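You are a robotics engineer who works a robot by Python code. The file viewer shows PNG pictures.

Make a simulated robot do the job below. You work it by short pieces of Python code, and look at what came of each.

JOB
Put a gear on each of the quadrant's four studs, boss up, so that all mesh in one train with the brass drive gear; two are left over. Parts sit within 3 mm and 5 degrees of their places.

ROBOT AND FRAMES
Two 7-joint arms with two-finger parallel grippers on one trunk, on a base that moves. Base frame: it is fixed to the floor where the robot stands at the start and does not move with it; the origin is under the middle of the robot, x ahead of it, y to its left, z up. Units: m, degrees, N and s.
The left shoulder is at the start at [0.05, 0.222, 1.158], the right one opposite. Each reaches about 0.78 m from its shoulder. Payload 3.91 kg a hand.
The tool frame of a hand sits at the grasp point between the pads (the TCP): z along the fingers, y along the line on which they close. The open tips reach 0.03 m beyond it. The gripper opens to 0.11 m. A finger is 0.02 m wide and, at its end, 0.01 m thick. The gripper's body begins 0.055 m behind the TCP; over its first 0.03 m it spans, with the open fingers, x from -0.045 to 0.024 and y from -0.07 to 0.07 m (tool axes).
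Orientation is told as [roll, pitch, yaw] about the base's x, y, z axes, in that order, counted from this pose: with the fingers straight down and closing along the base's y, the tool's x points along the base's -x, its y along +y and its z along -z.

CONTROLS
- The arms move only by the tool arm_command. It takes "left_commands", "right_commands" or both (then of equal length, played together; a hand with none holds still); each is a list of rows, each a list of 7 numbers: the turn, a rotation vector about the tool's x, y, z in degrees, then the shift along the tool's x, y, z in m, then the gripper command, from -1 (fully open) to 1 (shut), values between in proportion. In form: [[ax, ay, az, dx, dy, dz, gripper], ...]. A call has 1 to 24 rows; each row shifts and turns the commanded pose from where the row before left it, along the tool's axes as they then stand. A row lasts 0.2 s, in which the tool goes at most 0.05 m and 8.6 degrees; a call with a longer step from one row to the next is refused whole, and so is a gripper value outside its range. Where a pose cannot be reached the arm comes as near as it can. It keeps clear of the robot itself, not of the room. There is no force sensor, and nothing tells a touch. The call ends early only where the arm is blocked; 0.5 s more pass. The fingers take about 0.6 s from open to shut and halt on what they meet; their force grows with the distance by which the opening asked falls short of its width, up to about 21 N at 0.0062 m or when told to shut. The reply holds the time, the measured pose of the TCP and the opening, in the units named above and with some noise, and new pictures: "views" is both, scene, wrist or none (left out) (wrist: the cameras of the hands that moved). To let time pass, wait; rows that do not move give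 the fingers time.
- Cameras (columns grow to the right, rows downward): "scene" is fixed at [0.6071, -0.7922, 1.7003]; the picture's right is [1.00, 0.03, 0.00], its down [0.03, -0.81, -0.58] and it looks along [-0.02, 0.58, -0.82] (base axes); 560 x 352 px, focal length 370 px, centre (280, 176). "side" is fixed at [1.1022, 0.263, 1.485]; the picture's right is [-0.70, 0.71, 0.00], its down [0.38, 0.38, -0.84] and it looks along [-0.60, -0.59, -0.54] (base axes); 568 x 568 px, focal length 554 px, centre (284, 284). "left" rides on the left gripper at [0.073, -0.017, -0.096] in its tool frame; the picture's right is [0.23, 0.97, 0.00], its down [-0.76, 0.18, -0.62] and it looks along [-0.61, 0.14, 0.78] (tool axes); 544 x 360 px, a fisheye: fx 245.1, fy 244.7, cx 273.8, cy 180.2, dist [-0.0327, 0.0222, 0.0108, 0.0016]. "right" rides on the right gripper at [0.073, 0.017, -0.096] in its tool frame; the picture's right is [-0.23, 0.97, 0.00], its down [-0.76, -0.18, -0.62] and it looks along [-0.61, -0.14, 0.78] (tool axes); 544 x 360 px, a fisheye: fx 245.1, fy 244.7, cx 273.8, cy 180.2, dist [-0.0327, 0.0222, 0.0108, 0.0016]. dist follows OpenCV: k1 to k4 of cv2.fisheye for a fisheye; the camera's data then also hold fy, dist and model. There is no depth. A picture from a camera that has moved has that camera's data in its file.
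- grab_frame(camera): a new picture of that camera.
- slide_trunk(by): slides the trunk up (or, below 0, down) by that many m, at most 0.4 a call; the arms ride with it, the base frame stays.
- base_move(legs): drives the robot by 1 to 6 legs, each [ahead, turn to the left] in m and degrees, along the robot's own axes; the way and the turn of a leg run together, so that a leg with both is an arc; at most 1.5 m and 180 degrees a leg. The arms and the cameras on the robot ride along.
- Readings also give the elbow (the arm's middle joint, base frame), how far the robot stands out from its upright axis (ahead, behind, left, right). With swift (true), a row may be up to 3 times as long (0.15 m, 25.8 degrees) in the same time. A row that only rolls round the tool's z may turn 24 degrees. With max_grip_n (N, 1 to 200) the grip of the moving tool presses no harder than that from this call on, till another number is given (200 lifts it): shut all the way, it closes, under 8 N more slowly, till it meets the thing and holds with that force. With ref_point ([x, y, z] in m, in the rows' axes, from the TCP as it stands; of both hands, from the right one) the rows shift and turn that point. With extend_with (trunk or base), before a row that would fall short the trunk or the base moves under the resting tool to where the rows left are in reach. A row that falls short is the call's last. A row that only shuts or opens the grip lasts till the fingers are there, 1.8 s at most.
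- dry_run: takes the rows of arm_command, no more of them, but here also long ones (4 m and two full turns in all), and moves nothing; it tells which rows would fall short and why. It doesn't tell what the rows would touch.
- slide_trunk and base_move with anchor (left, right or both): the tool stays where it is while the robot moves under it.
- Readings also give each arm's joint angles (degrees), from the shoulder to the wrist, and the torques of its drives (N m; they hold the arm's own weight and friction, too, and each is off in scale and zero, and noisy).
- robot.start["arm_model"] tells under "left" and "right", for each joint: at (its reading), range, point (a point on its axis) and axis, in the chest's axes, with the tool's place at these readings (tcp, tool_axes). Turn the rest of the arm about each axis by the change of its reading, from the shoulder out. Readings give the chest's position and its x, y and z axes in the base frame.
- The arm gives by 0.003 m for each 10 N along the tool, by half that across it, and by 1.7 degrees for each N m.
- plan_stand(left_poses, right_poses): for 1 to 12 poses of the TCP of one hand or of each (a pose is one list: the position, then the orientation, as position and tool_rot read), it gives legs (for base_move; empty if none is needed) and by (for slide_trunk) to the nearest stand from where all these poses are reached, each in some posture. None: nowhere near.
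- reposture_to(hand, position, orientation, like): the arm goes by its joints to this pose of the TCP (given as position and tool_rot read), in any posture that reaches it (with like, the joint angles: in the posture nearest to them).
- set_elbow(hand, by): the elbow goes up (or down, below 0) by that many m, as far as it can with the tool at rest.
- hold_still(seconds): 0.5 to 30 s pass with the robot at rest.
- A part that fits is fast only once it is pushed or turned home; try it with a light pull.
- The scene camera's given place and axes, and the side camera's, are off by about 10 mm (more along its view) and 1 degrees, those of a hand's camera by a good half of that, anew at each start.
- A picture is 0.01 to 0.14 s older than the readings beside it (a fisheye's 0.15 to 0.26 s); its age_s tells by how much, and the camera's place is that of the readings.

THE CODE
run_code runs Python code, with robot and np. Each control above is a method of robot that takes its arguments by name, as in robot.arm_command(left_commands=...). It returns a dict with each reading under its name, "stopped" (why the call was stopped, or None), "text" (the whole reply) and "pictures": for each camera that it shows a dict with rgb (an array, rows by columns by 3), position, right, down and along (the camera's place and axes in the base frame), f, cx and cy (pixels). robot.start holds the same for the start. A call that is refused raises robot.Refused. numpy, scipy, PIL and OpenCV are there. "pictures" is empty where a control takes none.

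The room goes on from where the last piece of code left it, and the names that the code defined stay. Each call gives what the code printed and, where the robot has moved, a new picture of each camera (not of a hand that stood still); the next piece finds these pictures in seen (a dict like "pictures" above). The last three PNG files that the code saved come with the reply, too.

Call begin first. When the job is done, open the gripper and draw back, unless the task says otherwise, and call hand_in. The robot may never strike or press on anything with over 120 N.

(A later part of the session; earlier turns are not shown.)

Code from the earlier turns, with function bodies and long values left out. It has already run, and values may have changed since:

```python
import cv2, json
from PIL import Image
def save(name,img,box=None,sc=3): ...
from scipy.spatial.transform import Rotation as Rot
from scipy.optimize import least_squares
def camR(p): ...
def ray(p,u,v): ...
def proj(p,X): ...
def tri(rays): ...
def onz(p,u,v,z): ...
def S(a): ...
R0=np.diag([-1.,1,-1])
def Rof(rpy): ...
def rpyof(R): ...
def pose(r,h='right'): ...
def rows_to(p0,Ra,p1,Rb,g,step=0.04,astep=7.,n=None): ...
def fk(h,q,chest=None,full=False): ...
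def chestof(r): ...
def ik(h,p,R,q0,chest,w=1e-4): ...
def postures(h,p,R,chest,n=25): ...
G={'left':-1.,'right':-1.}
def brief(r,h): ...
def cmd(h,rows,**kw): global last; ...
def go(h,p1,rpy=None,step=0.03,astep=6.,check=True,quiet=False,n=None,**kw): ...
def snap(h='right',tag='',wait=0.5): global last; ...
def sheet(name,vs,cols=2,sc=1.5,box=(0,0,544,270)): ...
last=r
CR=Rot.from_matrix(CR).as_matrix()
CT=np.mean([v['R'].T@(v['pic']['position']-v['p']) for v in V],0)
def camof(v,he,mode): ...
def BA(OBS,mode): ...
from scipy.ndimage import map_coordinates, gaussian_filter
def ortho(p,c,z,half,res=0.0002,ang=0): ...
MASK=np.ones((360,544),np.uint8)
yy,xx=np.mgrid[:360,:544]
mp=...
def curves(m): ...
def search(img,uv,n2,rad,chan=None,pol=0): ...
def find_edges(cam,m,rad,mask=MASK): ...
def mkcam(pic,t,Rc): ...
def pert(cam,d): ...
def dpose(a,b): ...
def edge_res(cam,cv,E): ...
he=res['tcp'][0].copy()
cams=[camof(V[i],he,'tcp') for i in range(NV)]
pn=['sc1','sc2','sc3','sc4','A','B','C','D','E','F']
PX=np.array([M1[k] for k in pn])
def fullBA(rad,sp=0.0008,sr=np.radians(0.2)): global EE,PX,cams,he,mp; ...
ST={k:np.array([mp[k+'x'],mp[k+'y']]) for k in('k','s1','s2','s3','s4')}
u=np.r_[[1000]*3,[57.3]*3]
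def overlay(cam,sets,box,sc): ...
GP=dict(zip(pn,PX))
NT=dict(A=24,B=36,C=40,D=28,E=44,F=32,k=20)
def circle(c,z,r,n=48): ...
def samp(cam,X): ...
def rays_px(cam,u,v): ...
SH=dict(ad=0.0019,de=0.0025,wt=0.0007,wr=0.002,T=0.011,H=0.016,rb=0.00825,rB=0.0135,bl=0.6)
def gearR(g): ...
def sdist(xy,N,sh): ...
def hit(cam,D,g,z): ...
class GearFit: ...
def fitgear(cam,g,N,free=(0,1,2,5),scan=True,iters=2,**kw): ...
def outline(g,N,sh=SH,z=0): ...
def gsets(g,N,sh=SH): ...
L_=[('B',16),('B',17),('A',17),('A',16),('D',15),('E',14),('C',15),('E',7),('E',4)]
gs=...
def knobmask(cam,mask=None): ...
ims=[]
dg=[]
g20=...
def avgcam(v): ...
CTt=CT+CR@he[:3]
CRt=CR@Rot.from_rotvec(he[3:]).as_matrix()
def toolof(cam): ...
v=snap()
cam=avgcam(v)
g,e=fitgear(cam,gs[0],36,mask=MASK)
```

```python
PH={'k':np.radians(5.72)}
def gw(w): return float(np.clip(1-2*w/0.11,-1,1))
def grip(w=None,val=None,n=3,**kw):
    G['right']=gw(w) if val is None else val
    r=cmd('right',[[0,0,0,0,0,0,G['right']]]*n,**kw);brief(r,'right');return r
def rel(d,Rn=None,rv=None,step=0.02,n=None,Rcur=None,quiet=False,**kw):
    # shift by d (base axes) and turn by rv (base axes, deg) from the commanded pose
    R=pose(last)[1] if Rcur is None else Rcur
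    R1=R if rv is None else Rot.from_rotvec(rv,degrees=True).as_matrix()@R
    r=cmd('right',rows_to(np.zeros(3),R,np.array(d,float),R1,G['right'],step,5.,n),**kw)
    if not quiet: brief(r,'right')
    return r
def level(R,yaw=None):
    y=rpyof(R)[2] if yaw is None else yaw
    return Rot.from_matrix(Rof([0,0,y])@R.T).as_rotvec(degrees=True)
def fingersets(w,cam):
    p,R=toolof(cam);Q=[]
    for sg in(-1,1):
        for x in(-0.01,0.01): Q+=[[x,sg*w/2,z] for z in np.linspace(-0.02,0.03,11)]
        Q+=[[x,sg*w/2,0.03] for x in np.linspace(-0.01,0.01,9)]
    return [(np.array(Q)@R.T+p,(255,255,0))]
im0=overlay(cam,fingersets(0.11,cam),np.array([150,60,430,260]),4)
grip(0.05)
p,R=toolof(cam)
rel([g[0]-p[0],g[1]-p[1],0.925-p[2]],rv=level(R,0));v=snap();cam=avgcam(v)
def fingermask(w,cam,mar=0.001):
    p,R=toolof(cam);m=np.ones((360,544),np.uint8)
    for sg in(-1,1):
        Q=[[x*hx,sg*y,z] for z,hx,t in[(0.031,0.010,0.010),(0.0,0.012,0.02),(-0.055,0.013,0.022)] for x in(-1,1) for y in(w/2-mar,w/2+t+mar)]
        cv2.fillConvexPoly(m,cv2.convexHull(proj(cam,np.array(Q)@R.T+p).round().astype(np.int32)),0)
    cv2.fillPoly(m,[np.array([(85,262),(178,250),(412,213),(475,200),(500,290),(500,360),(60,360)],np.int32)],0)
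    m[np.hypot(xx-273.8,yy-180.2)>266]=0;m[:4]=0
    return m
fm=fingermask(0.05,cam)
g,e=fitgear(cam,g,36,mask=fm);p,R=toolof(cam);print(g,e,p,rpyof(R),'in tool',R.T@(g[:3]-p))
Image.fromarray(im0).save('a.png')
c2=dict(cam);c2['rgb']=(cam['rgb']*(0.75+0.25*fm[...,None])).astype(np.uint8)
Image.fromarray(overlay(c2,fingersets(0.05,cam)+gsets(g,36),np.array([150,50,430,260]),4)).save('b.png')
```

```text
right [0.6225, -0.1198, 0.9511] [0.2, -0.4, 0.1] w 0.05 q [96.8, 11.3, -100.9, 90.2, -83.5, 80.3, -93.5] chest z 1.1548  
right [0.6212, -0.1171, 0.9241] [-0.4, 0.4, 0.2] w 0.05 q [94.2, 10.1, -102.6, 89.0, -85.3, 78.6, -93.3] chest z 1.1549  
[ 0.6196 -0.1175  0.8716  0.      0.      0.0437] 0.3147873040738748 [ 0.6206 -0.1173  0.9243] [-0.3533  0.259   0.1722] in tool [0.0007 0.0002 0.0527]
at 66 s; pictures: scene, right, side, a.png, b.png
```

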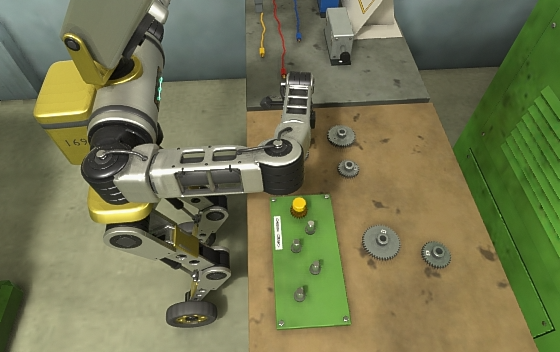

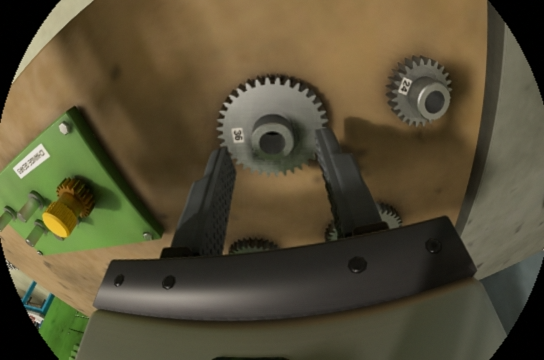

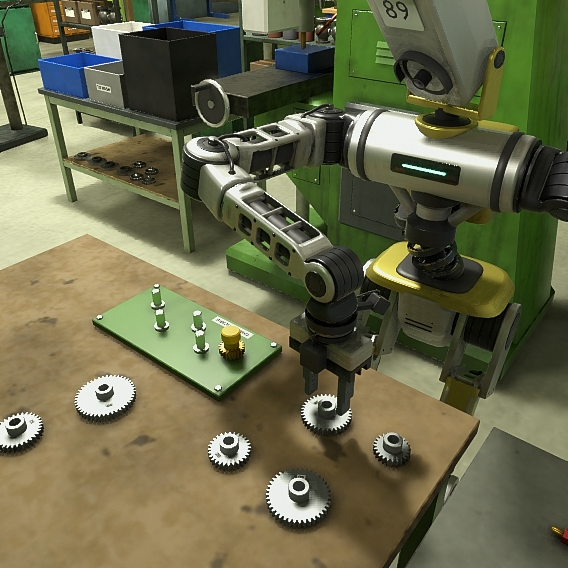

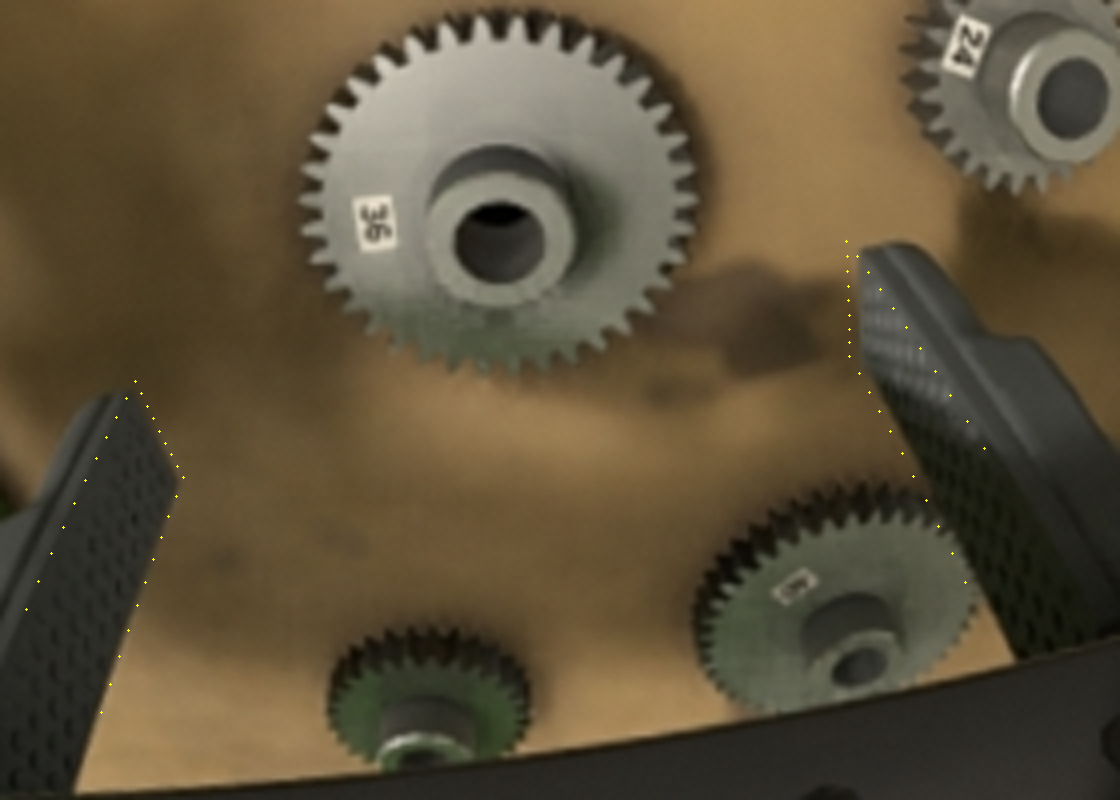

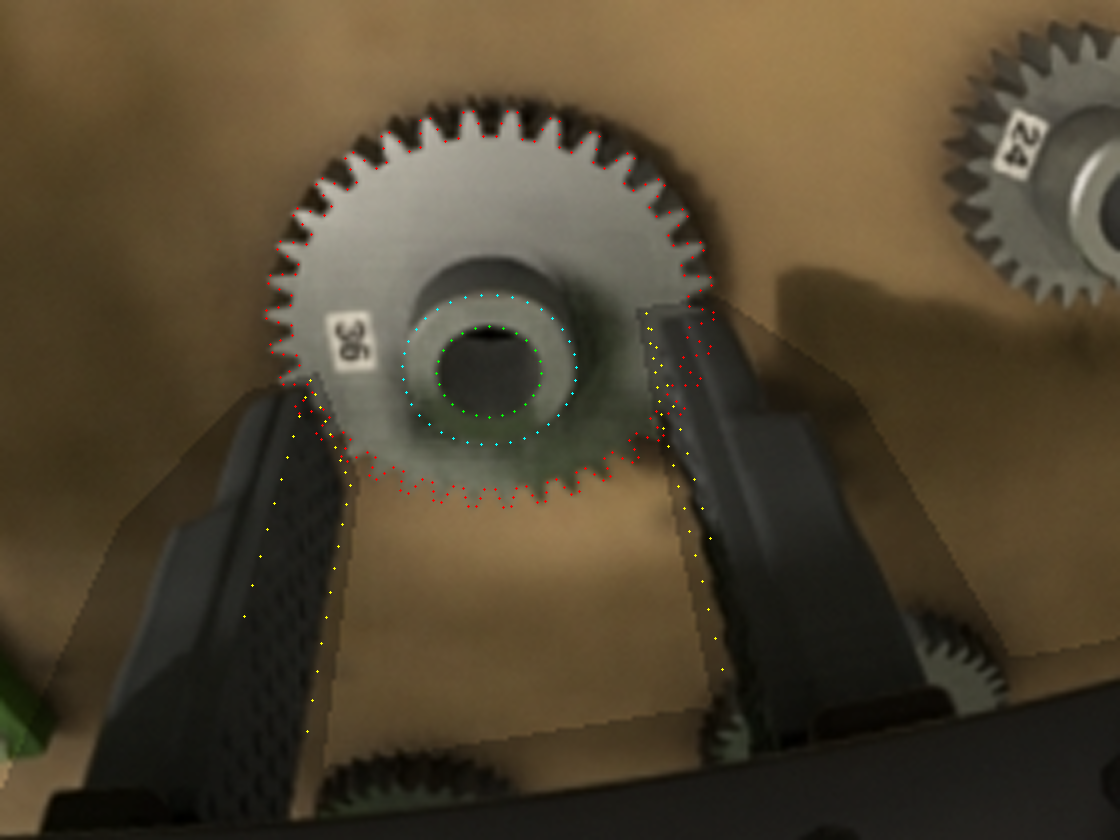

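```python
rel([-0.0008,-0.0001,-0.0197],rv=0.5*level(R,0),step=0.01);v=snap();cam=avgcam(v)
g,e=fitgear(cam,g,36,mask=fingermask(0.05,cam));p,R=toolof(cam);print(g,e,p,rpyof(R),'in tool',R.T@(g[:3]-p))
grip(0.034);grip(val=1.0,n=2);v=snap();cam=avgcam(v);w=last['right_grip_width']
g,e=fitgear(cam,g,36,mask=fingermask(0.027,cam));p,R=toolof(cam);print(g,e,p,rpyof(R),'in tool',R.T@(g[:3]-p),w)
print(last['right_joint torques'])
Image.fromarray(overlay(cam,fingersets(0.027,cam)+gsets(g,36),np.array([170,70,390,250]),5)).save('b.png')
```

```text
right [0.6188, -0.1182, 0.9059] [0.1, 0.2, 0.1] w 0.05 q [92.2, 10.1, -103.8, 89.0, -87.2, 76.6, -93.0] chest z 1.1548  
[ 0.619  -0.1172  0.8726  0.      0.      0.0431] 0.319345344175109 [ 0.6186 -0.1174  0.9062] [0.1383 0.19   0.1846] in tool [-0.0005  0.0001  0.0335]
right [0.6186, -0.1182, 0.906] [0.1, 0.2, 0.1] w 0.0343 q [92.2, 10.2, -103.8, 89.1, -87.3, 76.5, -93.0] chest z 1.1548  
right [0.6186, -0.1184, 0.906] [0.1, 0.2, 0.1] w 0.0263 q [92.2, 10.2, -103.8, 89.1, -87.3, 76.6, -93.0] chest z 1.1548  
[ 0.619  -0.1171  0.8726  0.      0.      0.0426] 0.29271370415465664 [ 0.6185 -0.1176  0.9062] [0.113  0.1899 0.1873] in tool [-0.0005  0.0004  0.0336] 0.0263
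[13.64, -0.25, 6.22, -0.4, 0.01, -0.17, -0.02]
at 69 s; pictures: scene, right, side, b.png
```

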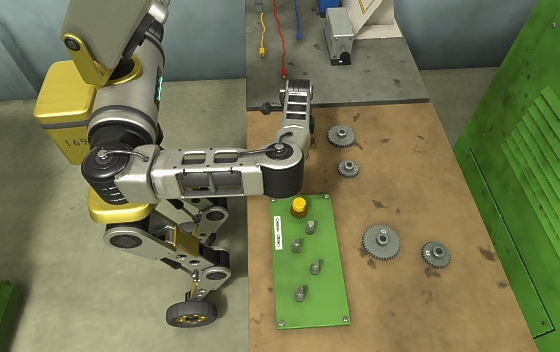

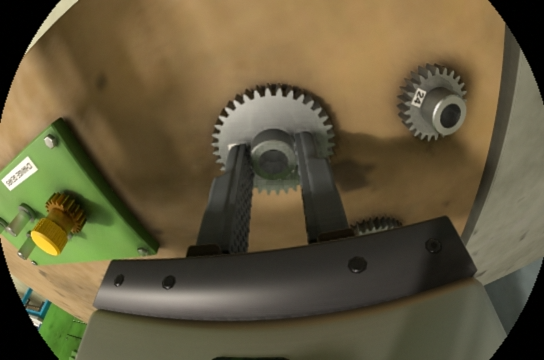

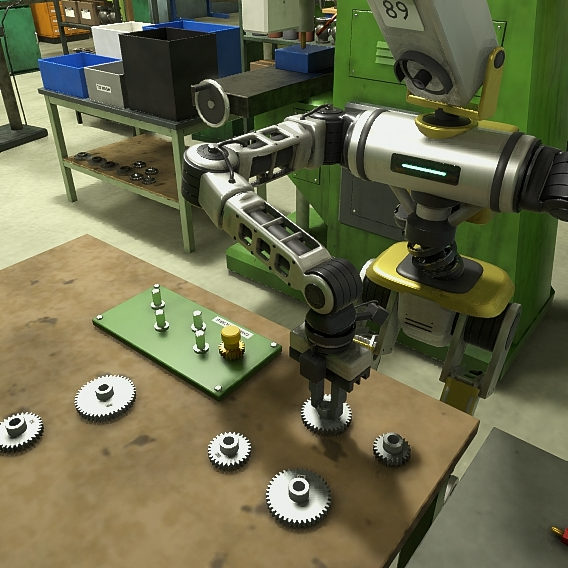

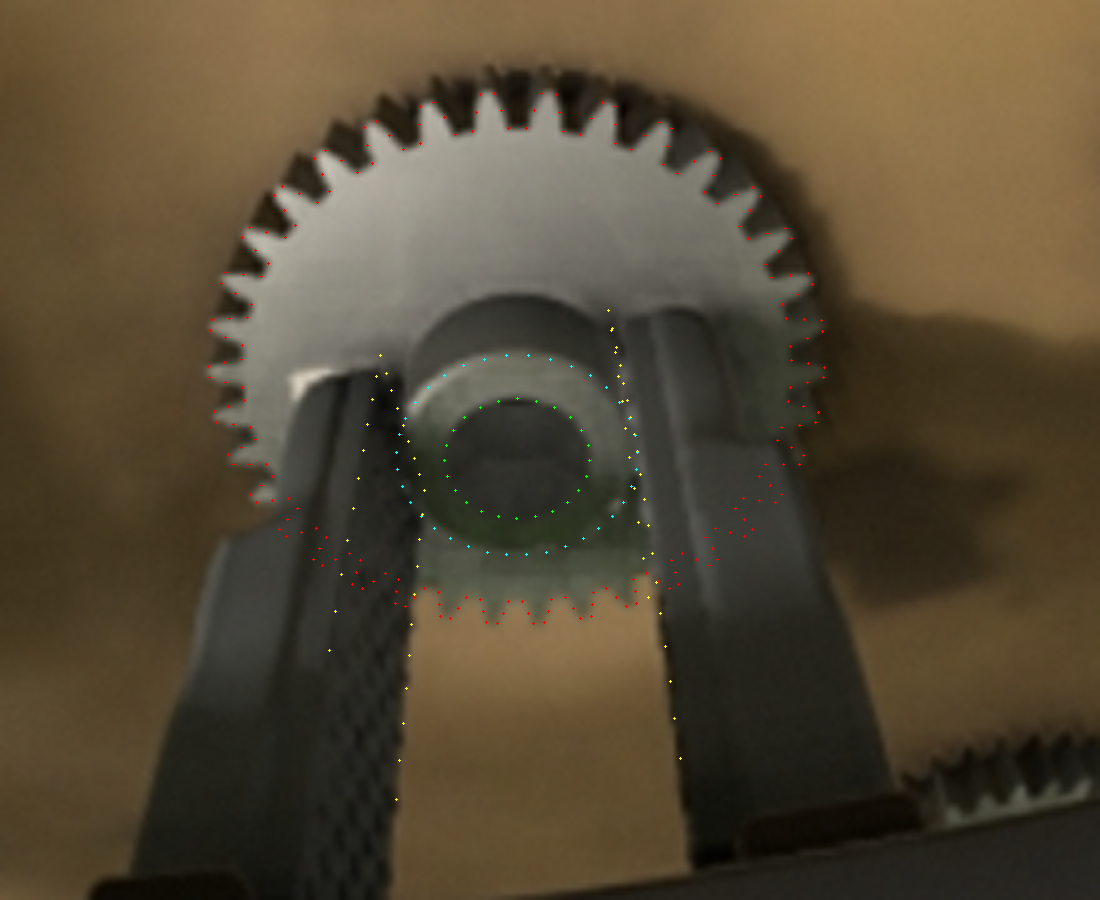

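```python
def handcam(pic): return mkcam(pic,R0@CTt,R0@CRt)   # frame: TCP at the origin, axes as the base's at zero orientation
def inhand(pic,N,g0=None,free=(0,1,2,3,4,5),scan=True,**kw):
    c=handcam(pic);g0=[0,0,-0.0335,0,0,0] if g0 is None else g0
    m=fingermask(0.027,c)
    g,e=fitgear(c,g0,N,mask=m,scan=scan,iters=1,**kw)
    if len(free)>4: g,e=fitgear(c,g,N,mask=m,free=free,scan=False,iters=1,**kw)
    return g,e
def pg(g): return '(%.2f %.2f %.2f) tilt %.2f %.2f ph %.2f'%(*(g[:3]*1000),*np.degrees(g[3:]))
gh0,e=inhand(v['pic'],36);print('on table',pg(gh0),e)
rel([0,0,0.01],step=0.005);rel([0,0,0.075],step=0.02);v=snap()
gh,e=inhand(v['pic'],36,gh0);print('lifted',pg(gh),e,last['right_joint torques'])
```

```text
on table (0.57 0.42 -33.65) tilt -0.14 -0.30 ph 2.25 0.2928345023256182
right [0.6189, -0.1171, 0.9149] [0.1, 0.2, 0.1] w 0.0263 q [93.0, 10.2, -103.1, 89.2, -86.5, 77.4, -93.0] chest z 1.1548  
right [0.6194, -0.1171, 0.9903] [0.1, 0.2, 0.1] w 0.0263 q [99.8, 11.3, -97.2, 89.9, -80.0, 84.7, -93.8] chest z 1.1548  
lifted (0.61 0.40 -33.49) tilt -0.17 -0.52 ph 2.21 0.32929797220736917 [14.55, 0.6, 7.22, -1.22, 0.05, -0.01, -0.03]
at 72 s; pictures: scene, right, side
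```

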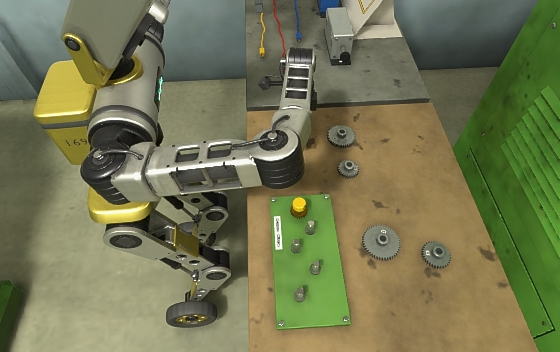

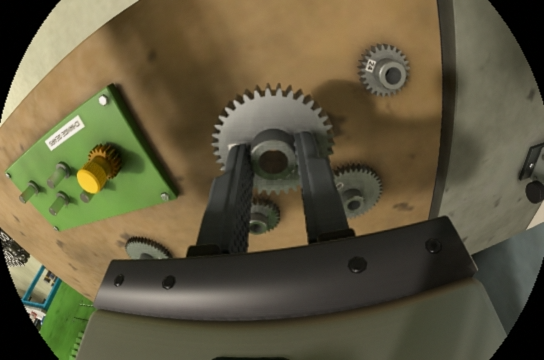

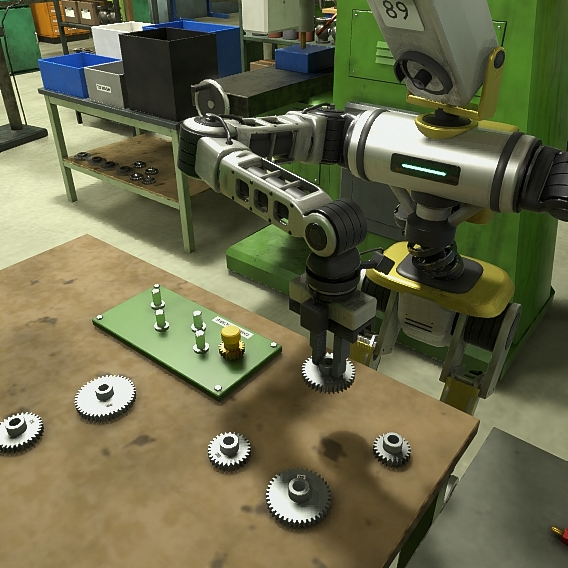

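```python
PREV={'s1':'k','s2':'s1','s3':'s2','s4':'s3'};NS={'k':20,'s1':36,'s2':24,'s3':44,'s4':28};placed=[]
ZT=0.8934
def wantphase(sk):
    i=PREV[sk];d=ST[sk]-ST[i];a=np.arctan2(d[1],d[0])
    return (a+np.pi+(np.pi-NS[i]*(PH[i]-a))/NS[sk])%(2*np.pi/NS[sk])
def wrap(a,N): p=2*np.pi/N;return (a+p/2)%p-p/2
def gworld(gh,p,R):
    Q=R@R0;Rg=Q@gearR(gh);n=Rg[:,2];tv=np.cross([0,0,1],n)
    Rz=Rot.from_rotvec([tv[0],tv[1],0]).as_matrix().T@Rg
    return np.r_[p+Q@gh[:3],tv[:2],np.arctan2(Rz[1,0],Rz[0,0])]
def gearmask(cam,g,N,m,mar=0.003):
    Rg=gearR(g)
    for r_,zs in[(N*.001+.002+mar,(0,-0.012)),(0.014+mar,(0,0.018))]:
        X=np.vstack([circle((0,0),z,r_) for z in zs])@Rg.T+g[:3]
        cv2.fillConvexPoly(m,cv2.convexHull(proj(cam,X).round().astype(np.int32)),0)
    return m
def localize(v,gh=None,N=None,w=0.027,verbose=True):
    c0=avgcam(v);cam=c0;cv=curves(mp)
    for rad in(3.5,2,1.5):
        m=cv2.erode(fingermask(w,cam),np.ones((5,5),np.uint8))
        if gh is not None: m=gearmask(cam,gworld(gh,*toolof(cam)),N,m)
        for k in placed: m=gearmask(cam,np.r_[ST[k],ZT,0,0,0],NS[k],m)
        E=[e for e in find_edges(cam,mp,rad,m)]
        sig=np.r_[[0.0012]*3,[np.radians(0.2)]*3]
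        def f(d):
            c=pert(cam,d*sig);e=edge_res(c,cv,E)/0.4;return np.r_[np.sign(e)*np.sqrt(2*np.log1p(e*e/2)),dpose(c,c0)/sig]
        z=least_squares(f,np.zeros(6));cam=pert(cam,z.x*sig)
    if verbose: print('  loc n',sum(len(e[1]) for e in E),'med %.2f'%np.median(abs(edge_res(cam,cv,E))),'vs readings',(dpose(cam,c0)*u).round(2))
    v['cam']=cam;v['E']=E;v['mask']=m;return cam
def state(sk,wait=0.5,fit=True,img=None):
    global gh
    N=NS[sk];v=snap(tag=sk,wait=wait)
    if fit: gh,e=inhand(v['pic'],N,gh,scan=False);print('  in hand',pg(gh),'%.2f'%e)
    cam=localize(v,gh,N);p,R=toolof(cam);g=gworld(gh,p,R)
    bot=g[:3]+gearR(g)@np.array([0,0,-0.012]);err=ST[sk]-bot[:2];dph=wrap(wantphase(sk)-g[5],N)
    print('  tcp',p,rpyof(R).round(2),'| gear bottom z %.4f'%bot[2],'to go mm',(err*1000).round(2),'tilt',np.degrees(g[3:5]).round(2),'dphase %.2f'%np.degrees(dph),'tq',last['right_joint torques'])
    if img: Image.fromarray(overlay(cam,gsets(g,N)+[(e[2],(255,255,0)) for e in v['E']]+[(X,(0,0,255)) for X,_ in curves(mp).values()],np.array([60,0,500,250]),3)).save(img)
    return dict(v=v,cam=cam,p=p,R=R,g=g,bot=bot,err=err,dph=dph)
yaw=np.degrees(wrap(wantphase('s1')-gh[5],36));print('yaw',yaw)
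go('right',[*(ST['s1']-gh[:2]),0.985],[0,0,yaw],step=0.025)
S_=state('s1',img='a.png')
```

```text
yaw -2.3845316531077936
right [0.6551, -0.3689, 0.9883] [-0.2, 0.1, -2.3] w 0.0263 q [101.7, 55.5, -99.9, 109.7, -83.9, 87.9, -115.3] chest z 1.1539  
  in hand (0.61 0.42 -33.65) tilt 0.19 0.05 ph 2.28 0.38
  loc n 158 med 0.17 vs readings [ 0.81 -0.59 -0.69 -0.1   0.02  0.03]
  tcp [ 0.656  -0.369   0.9877] [-0.34  0.05 -2.25] | gear bottom z 0.9421 to go mm [1.64 1.  ] tilt [-0.15  0.11] dphase -0.20 tq [12.58, -1.36, 7.06, -0.82, 0.03, 0.02, 0.01]
at 75 s; pictures: scene, right, side, a.png
```

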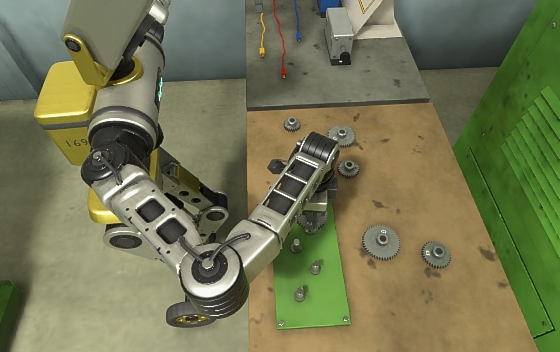

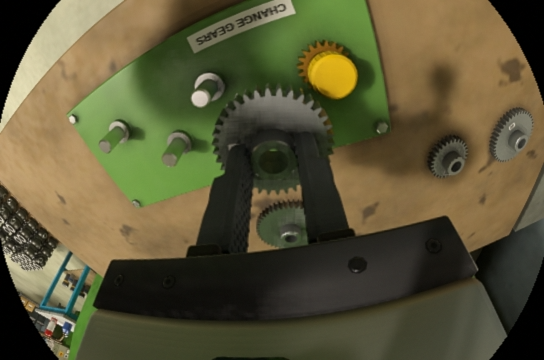

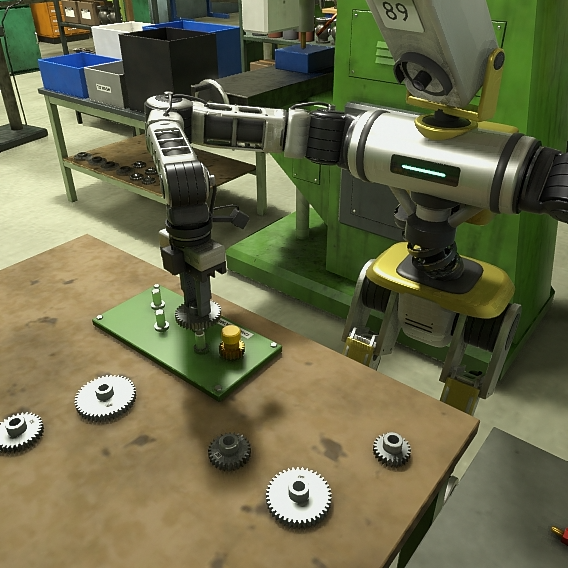

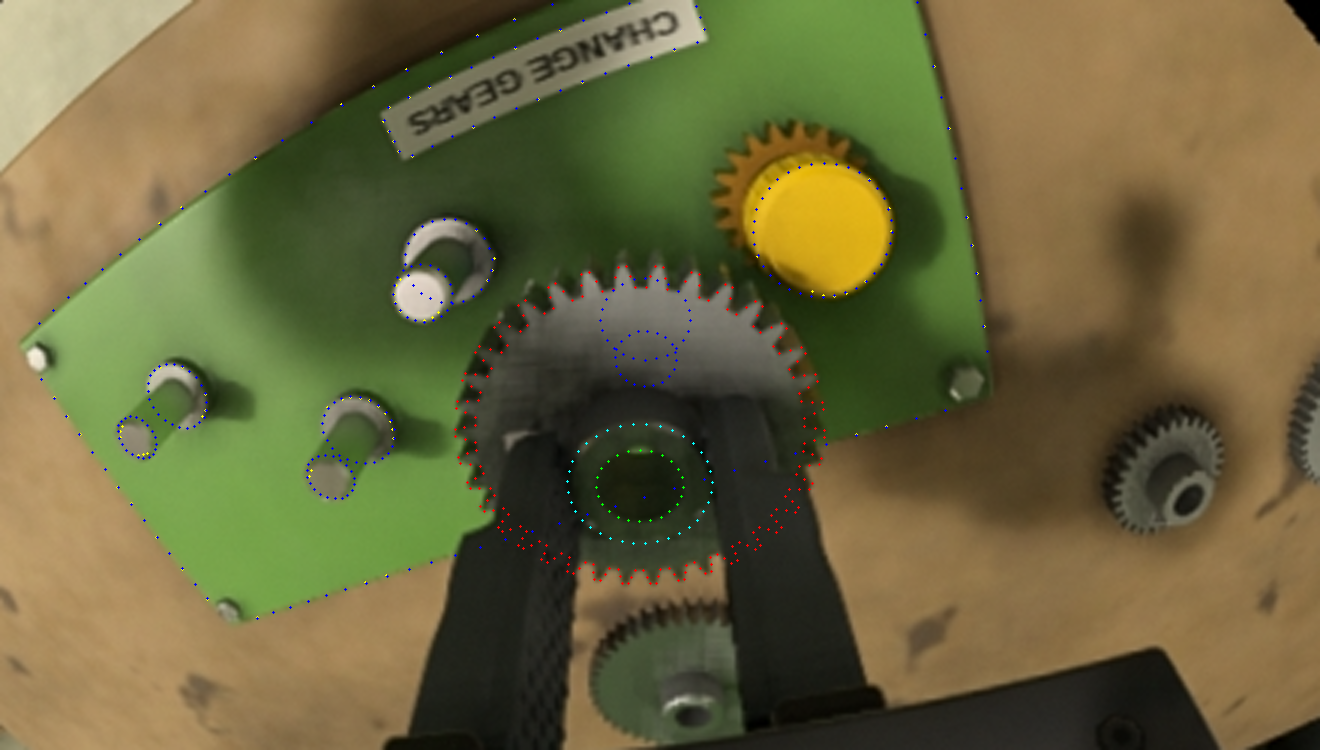

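```python
def corr(S,zb=None,gain=1.,tilt=0.,step=0.005,dz=None):
    d=np.r_[S['err']*gain,(0 if zb is None else zb-S['bot'][2]) if dz is None else dz]
    rv=np.r_[-tilt*np.degrees(S['g'][3:5]),np.degrees(S['dph'])*gain]
    d=d-np.cross(np.radians(rv),S['bot']-S['p'])
    return rel(d,rv=rv,step=step,Rcur=S['R'],quiet=True)
corr(S_,0.930);S_=state('s1')
corr(S_,0.920);S_=state('s1')
corr(S_,0.914);S_=state('s1',img='a.png')
```

```text
in hand (0.59 0.43 -33.62) tilt 0.11 0.11 ph 2.27 0.35
  loc n 150 med 0.15 vs readings [ 0.2  -1.34 -0.29  0.01 -0.04 -0.03]
  tcp [ 0.658  -0.3662  0.9743] [-0.35 -0.01 -2.81] | gear bottom z 0.9287 to go mm [-0.44 -1.81] tilt [-0.23  0.1 ] dphase 0.37 tq [12.69, -0.9, 7.1, -0.63, 0.03, 0.03, -0.03]
  in hand (0.54 0.44 -33.57) tilt 0.20 0.09 ph 2.28 0.34
  loc n 149 med 0.17 vs readings [ 0.93 -0.9  -0.26  0.04  0.01 -0.06]
  tcp [ 0.6585 -0.3679  0.965 ] [-0.37 -0.   -2.32] | gear bottom z 0.9194 to go mm [-0.82 -0.17] tilt [-0.16  0.09] dphase -0.13 tq [12.76, -1.35, 7.1, -0.55, 0.04, 0.05, -0.03]
  in hand (0.54 0.44 -33.58) tilt 0.21 0.09 ph 2.28 0.33
  loc n 154 med 0.16 vs readings [ 0.98 -0.48 -0.51 -0.06 -0.    0.  ]
  tcp [ 0.658  -0.3693  0.9597] [-0.39  0.09 -2.3 ] | gear bottom z 0.9141 to go mm [-0.24  1.25] tilt [-0.17  0.19] dphase -0.16 tq [12.67, -1.01, 7.14, -0.6, 0.03, 0.05, -0.04]
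at 79 s; pictures: scene, right, side, a.png
```

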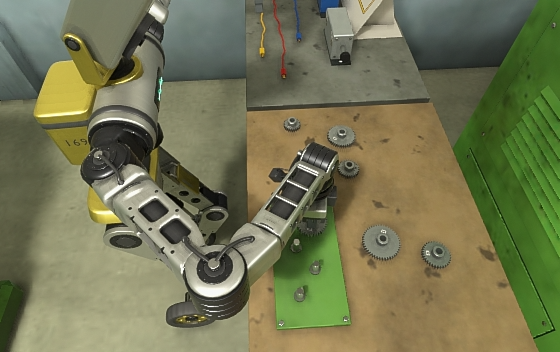

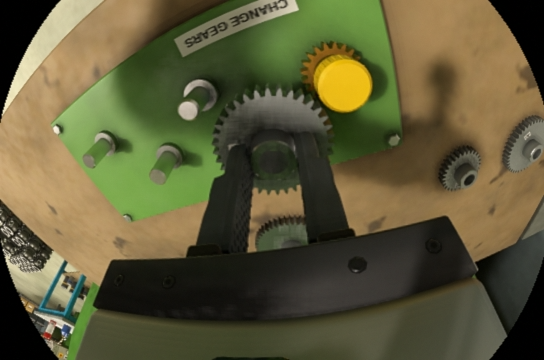

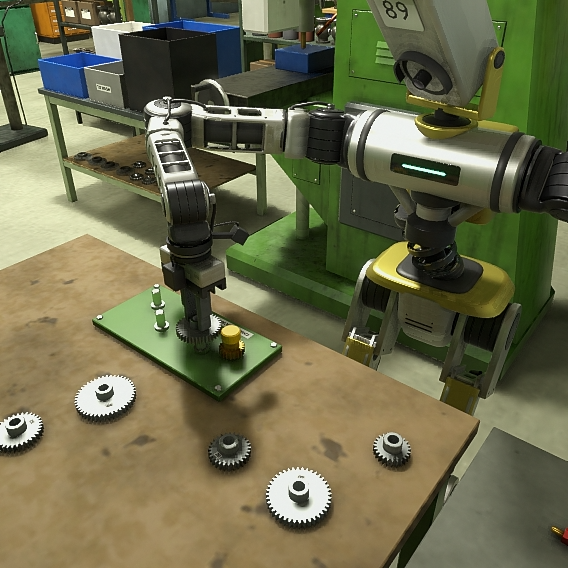

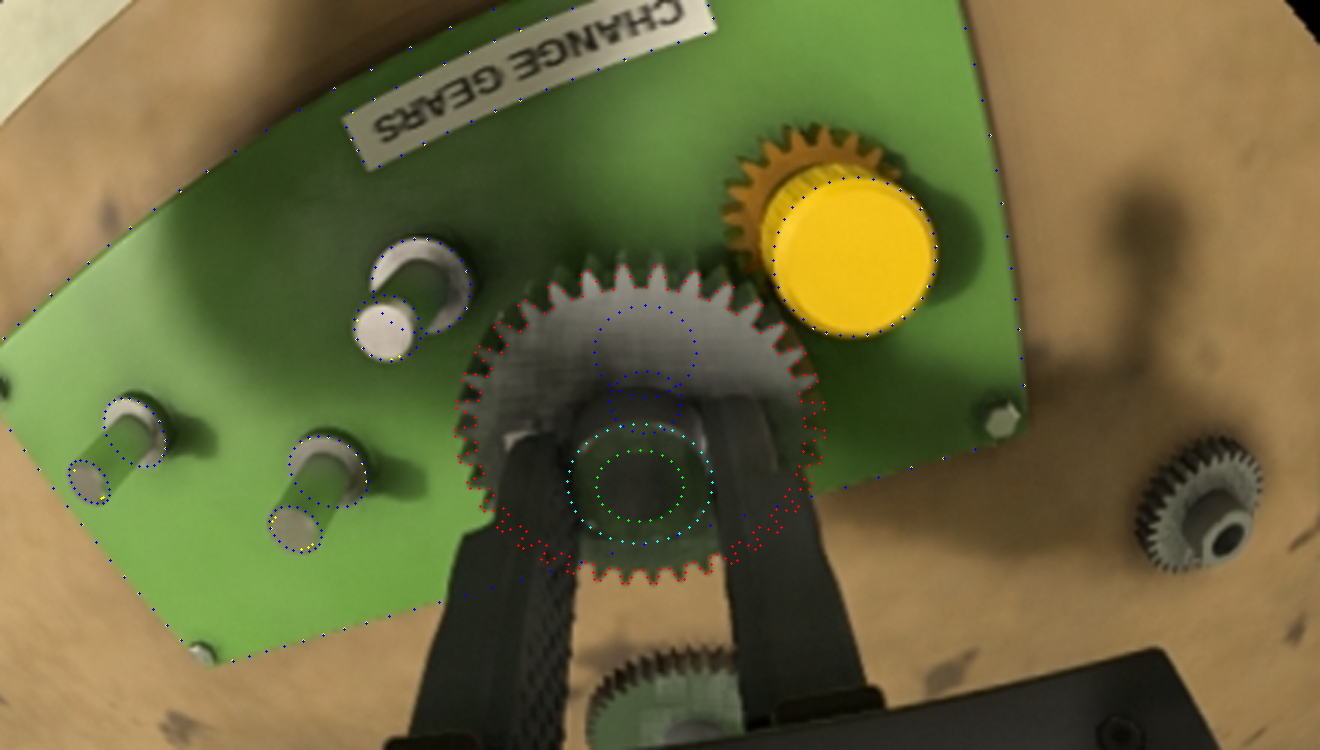

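```python
def align(sk,zb,tol=0.0003,n=8,gain=0.6):
    global S_
    for i in range(n):
        if np.linalg.norm(S_['err'])<tol and abs(S_['bot'][2]-zb)<0.0008: return True
        dz=(zb-S_['bot'][2])*0.8
        print('cmd',(S_['err']*gain*1000).round(2),round(dz*1000,2));corr(S_,dz=dz,gain=gain);S_=state(sk,fit=False)
    return False
print(align('s1',0.9122))
```

```text
cmd [-0.14  0.75] -1.51
  loc n 147 med 0.16 vs readings [ 0.83 -0.83  0.22  0.09  0.1   0.01]
  tcp [ 0.657  -0.3682  0.9576] [-0.37  0.08 -2.27] | gear bottom z 0.9120 to go mm [0.73 0.2 ] tilt [-0.15  0.17] dphase -0.18 tq [12.58, -0.42, 7.1, -0.51, 0.03, 0.04, -0.03]
cmd [0.44 0.12] 0.18
  loc n 149 med 0.18 vs readings [ 0.71 -0.53  0.28 -0.    0.05  0.01]
  tcp [ 0.6572 -0.3674  0.9577] [-0.36  0.08 -2.77] | gear bottom z 0.9122 to go mm [ 0.51 -0.59] tilt [-0.14  0.18] dphase 0.32 tq [12.89, -0.7, 7.08, -0.49, 0.02, 0.04, -0.04]
cmd [ 0.3  -0.36] 0.02
  loc n 152 med 0.15 vs readings [ 0.9   0.24  0.64 -0.    0.02 -0.08]
  tcp [ 0.6574 -0.3676  0.9585] [-0.35  0.05 -2.8 ] | gear bottom z 0.9130 to go mm [ 0.25 -0.45] tilt [-0.13  0.15] dphase 0.34 tq [12.48, -1.04, 7.06, -0.56, 0.02, 0.03, -0.04]
cmd [ 0.15 -0.27] -0.61
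  loc n 150 med 0.16 vs readings [ 0.4  -0.57 -0.69 -0.02 -0.03 -0.03]
  tcp [ 0.6578 -0.3688  0.9577] [-0.37  0.11 -2.3 ] | gear bottom z 0.9121 to go mm [-0.07  0.75] tilt [-0.15  0.2 ] dphase -0.16 tq [12.54, -1.01, 7.05, -0.45, 0.03, 0.05, -0.03]
cmd [-0.04  0.45] 0.05
  loc n 153 med 0.16 vs readings [ 0.47 -0.55 -0.69 -0.04 -0.   -0.03]
  tcp [ 0.6578 -0.3687  0.9578] [-0.39  0.13 -2.29] | gear bottom z 0.9122 to go mm [-0.09  0.66] tilt [-0.17  0.23] dphase -0.16 tq [12.63, -1.03, 7.01, -0.43, 0.04, 0.04, -0.04]
cmd [-0.05  0.4 ] -0.01
  loc n 153 med 0.16 vs readings [ 0.35 -0.59 -0.73 -0.03 -0.04 -0.02]
  tcp [ 0.6578 -0.3687  0.9578] [-0.38  0.09 -2.29] | gear bottom z 0.9122 to go mm [-0.07  0.68] tilt [-0.16  0.19] dphase -0.16 tq [12.53, -0.88, 7.09, -0.39, 0.04, 0.04, -0.03]
cmd [-0.04  0.41] -0.01
  loc n 148 med 0.18 vs readings [ 0.22 -0.17  0.29 -0.04  0.03 -0.03]
  tcp [ 0.658  -0.3678  0.9573] [-0.38  0.15 -2.3 ] | gear bottom z 0.9118 to go mm [-0.24 -0.24] tilt [-0.16  0.25] dphase -0.16 tq [12.54, -0.84, 7.11, -0.48, 0.03, 0.05, -0.03]
cmd [-0.14 -0.15] 0.36
  loc n 149 med 0.17 vs readings [ 0.01 -0.37  0.55 -0.05 -0.03 -0.06]
  tcp [ 0.6581 -0.3679  0.9569] [-0.37  0.13 -2.82] | gear bottom z 0.9114 to go mm [-0.3  -0.11] tilt [-0.14  0.23] dphase 0.36 tq [12.58, -1.17, 7.06, -0.44, 0.04, 0.05, -0.05]
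False
at 87 s; pictures: scene, side
```

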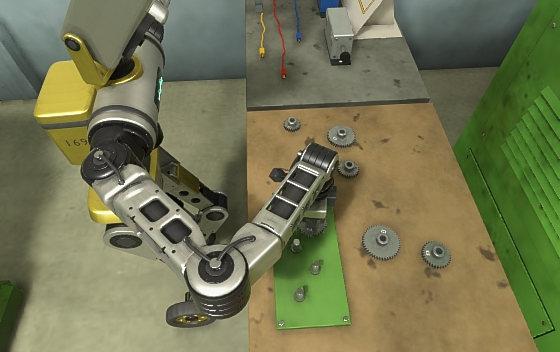

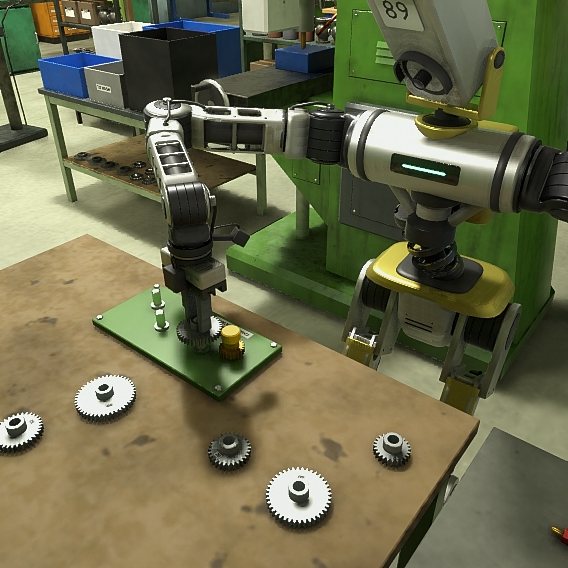

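```python
for dz in(-0.002,-0.002):
    corr(S_,dz=dz,gain=0.3);S_=state('s1',img='a.png')
```

```text
in hand (0.60 0.39 -33.70) tilt 0.02 -0.06 ph 2.20 0.33
  loc n 148 med 0.18 vs readings [ 0.69 -0.68  0.14 -0.02 -0.01 -0.13]
  tcp [ 0.6572 -0.368   0.9555] [-0.36  0.14 -2.79] | gear bottom z 0.9098 to go mm [0.51 0.09] tilt [-0.33  0.1 ] dphase 0.42 tq [12.68, -0.69, 7.09, -0.51, 0.04, 0.04, -0.04]
  in hand (0.63 0.39 -33.75) tilt -0.02 -0.25 ph 2.19 0.32
  loc n 145 med 0.17 vs readings [ 0.91 -0.1  -0.07 -0.07 -0.05 -0.09]
  tcp [ 0.6577 -0.3682  0.9532] [-0.4   0.07 -2.35] | gear bottom z 0.9074 to go mm [-0.13  0.33] tilt [-0.43 -0.16] dphase -0.01 tq [12.3, -1.17, 7.1, -0.56, 0.04, 0.04, -0.02]
at 89 s; pictures: scene, right, side, a.png
```

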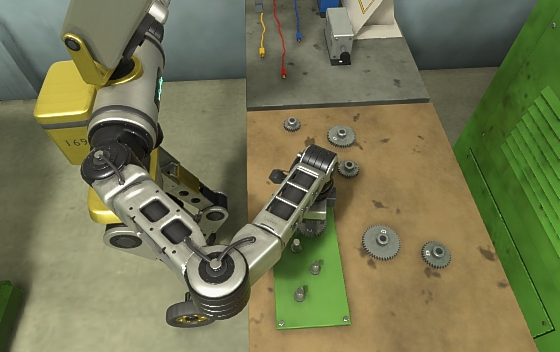

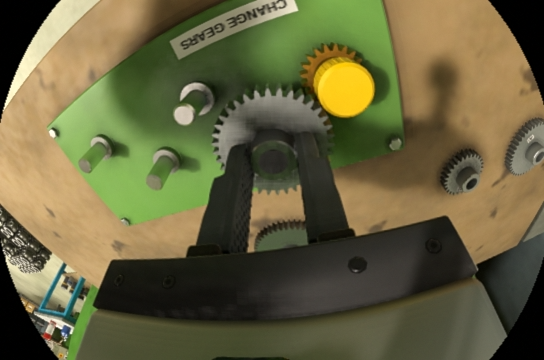

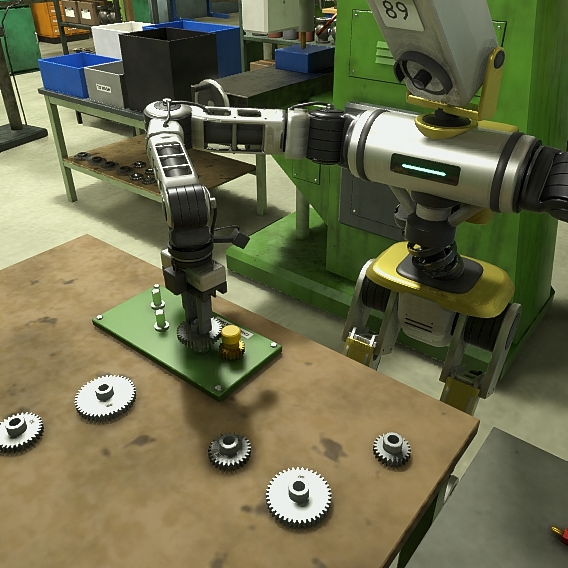

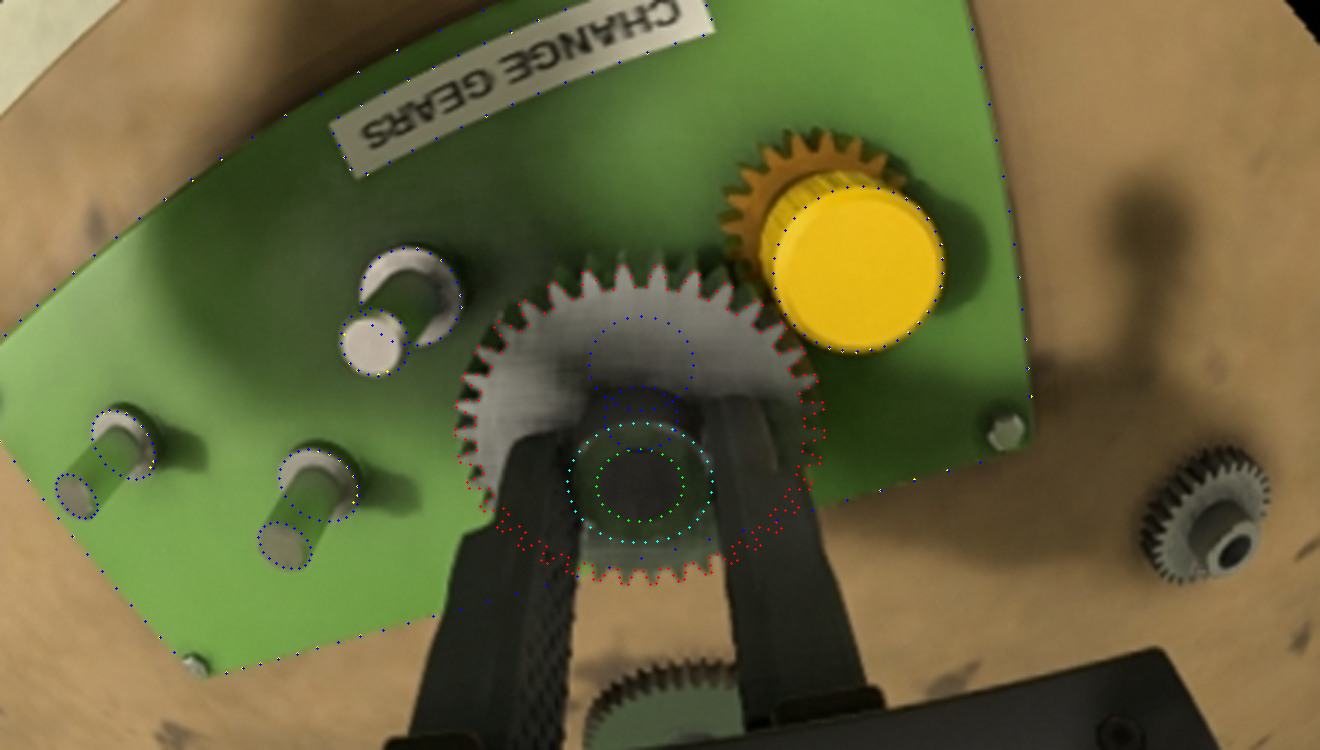

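```python
def descend(sk,zb,dzmax=0.003,gain=0.3,lagmax=0.0018):
    global S_
    lag=0;h0=gh.copy()
    while S_['bot'][2]>zb+0.0007:
        dz=max(-dzmax,zb-S_['bot'][2]);z0=S_['bot'][2]
        corr(S_,dz=dz,gain=gain,step=0.002);S_=state(sk,img='a.png');lag+=S_['bot'][2]-z0-dz
        print('lag mm %.2f'%(lag*1000))
        if lag>lagmax or np.degrees(np.linalg.norm(gh[3:5]-h0[3:5]))>2: print('HALT');return False
    return True
descend('s1',0.896)
```

```text
in hand (0.66 0.39 -33.74) tilt -0.01 -0.51 ph 2.15 0.33
  loc n 147 med 0.16 vs readings [ 1.68 -0.48 -0.28 -0.03  0.04 -0.07]
  tcp [ 0.6574 -0.3684  0.951 ] [-0.33 -0.17 -2.32] | gear bottom z 0.9053 to go mm [-0.14  0.46] tilt [-0.37 -0.66] dphase -0.00 tq [11.65, -0.7, 6.45, 0.24, 0.5, 0.29, -0.04]
lag mm 0.83
  in hand (1.16 0.37 -33.72) tilt -0.33 -3.33 ph 0.76 0.39
  loc n 146 med 0.18 vs readings [ 0.61 -0.14  0.05  0.03 -0.07 -0.09]
  tcp [ 0.6568 -0.368   0.9489] [-0.44  0.05 -2.28] | gear bottom z 0.9032 to go mm [-0.41  0.29] tilt [-0.9  -3.25] dphase 1.34 tq [12.21, -0.6, 7.01, -0.07, 0.08, -0.03, 0.01]
lag mm 1.77
HALT
at 91 s; pictures: scene, right, side, a.png
```

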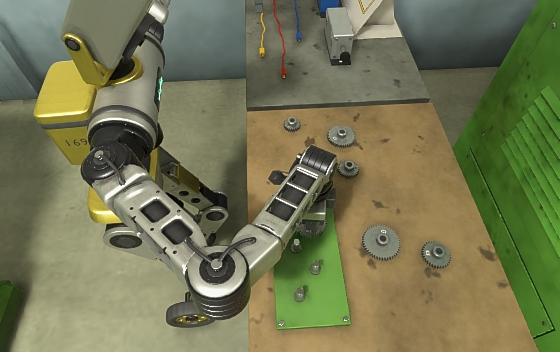

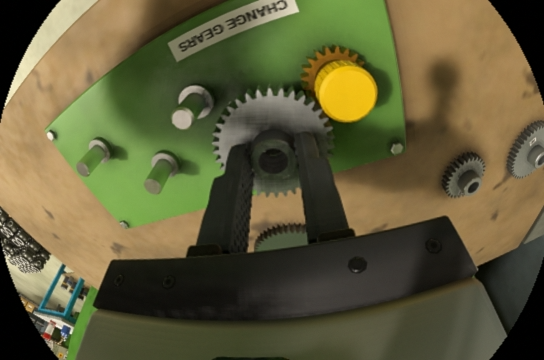

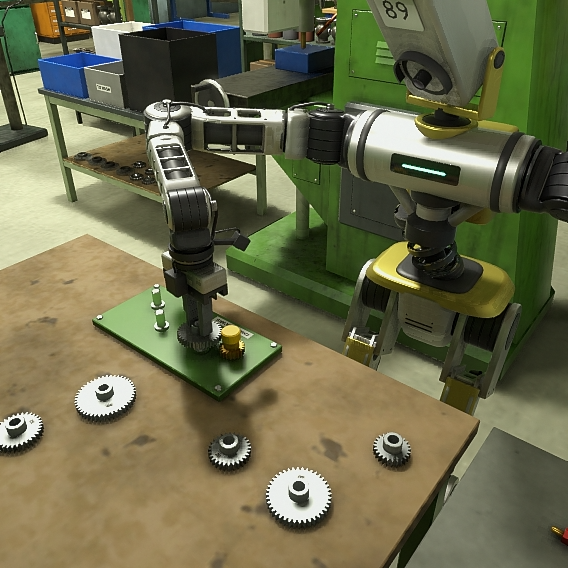

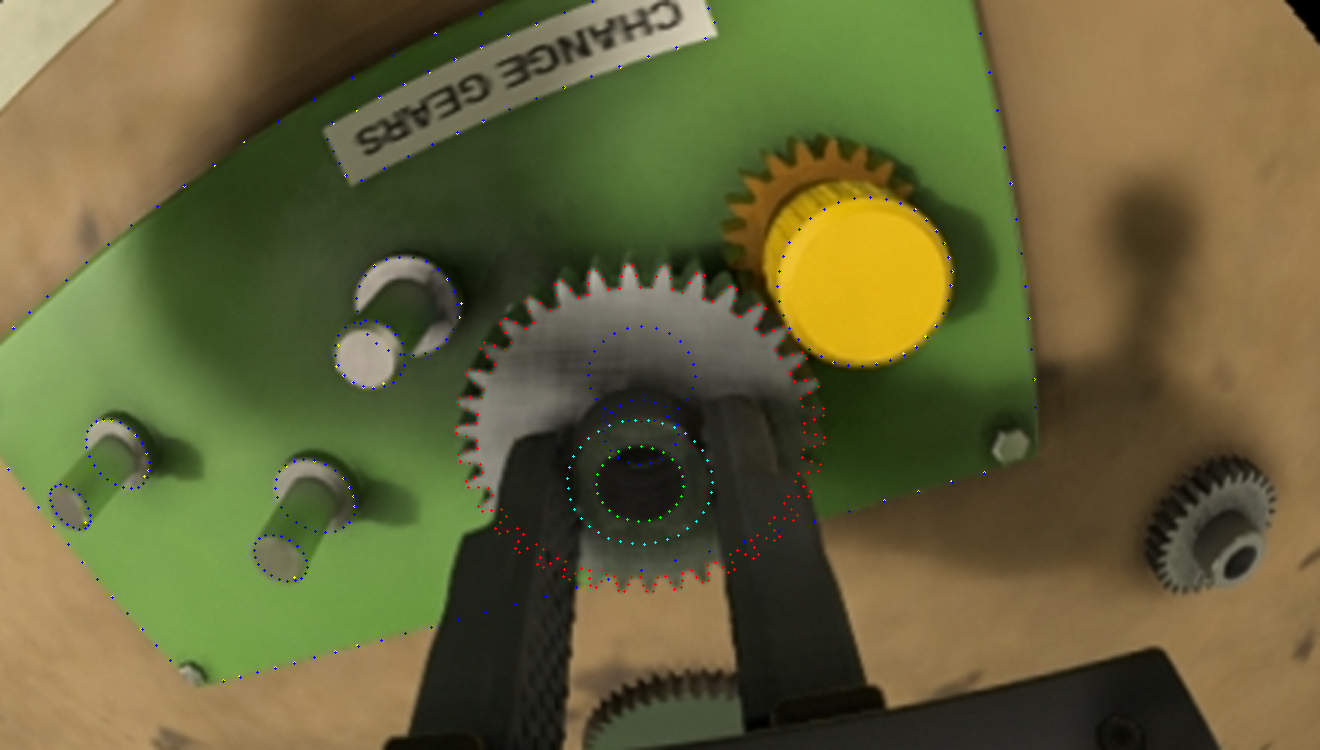

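```python
rel([0.0010,0.0002,0.0],rv=[0,0,1.1],Rcur=S_['R'],quiet=True);S_=state('s1',img='a.png')
```

```text
in hand (0.73 0.47 -33.80) tilt 0.29 -1.27 ph -0.55 0.34
  loc n 146 med 0.16 vs readings [ 1.07 -0.79 -0.58  0.03  0.12  0.01]
  tcp [ 0.6578 -0.3685  0.9492] [-0.15 -0.16 -1.36] | gear bottom z 0.9034 to go mm [-0.78  0.2 ] tilt [ 0.11 -1.43] dphase 1.74 tq [12.23, -1.76, 7.25, -0.35, -0.09, -0.43, 0.0]
at 92 s; pictures: scene, side, a.png
```

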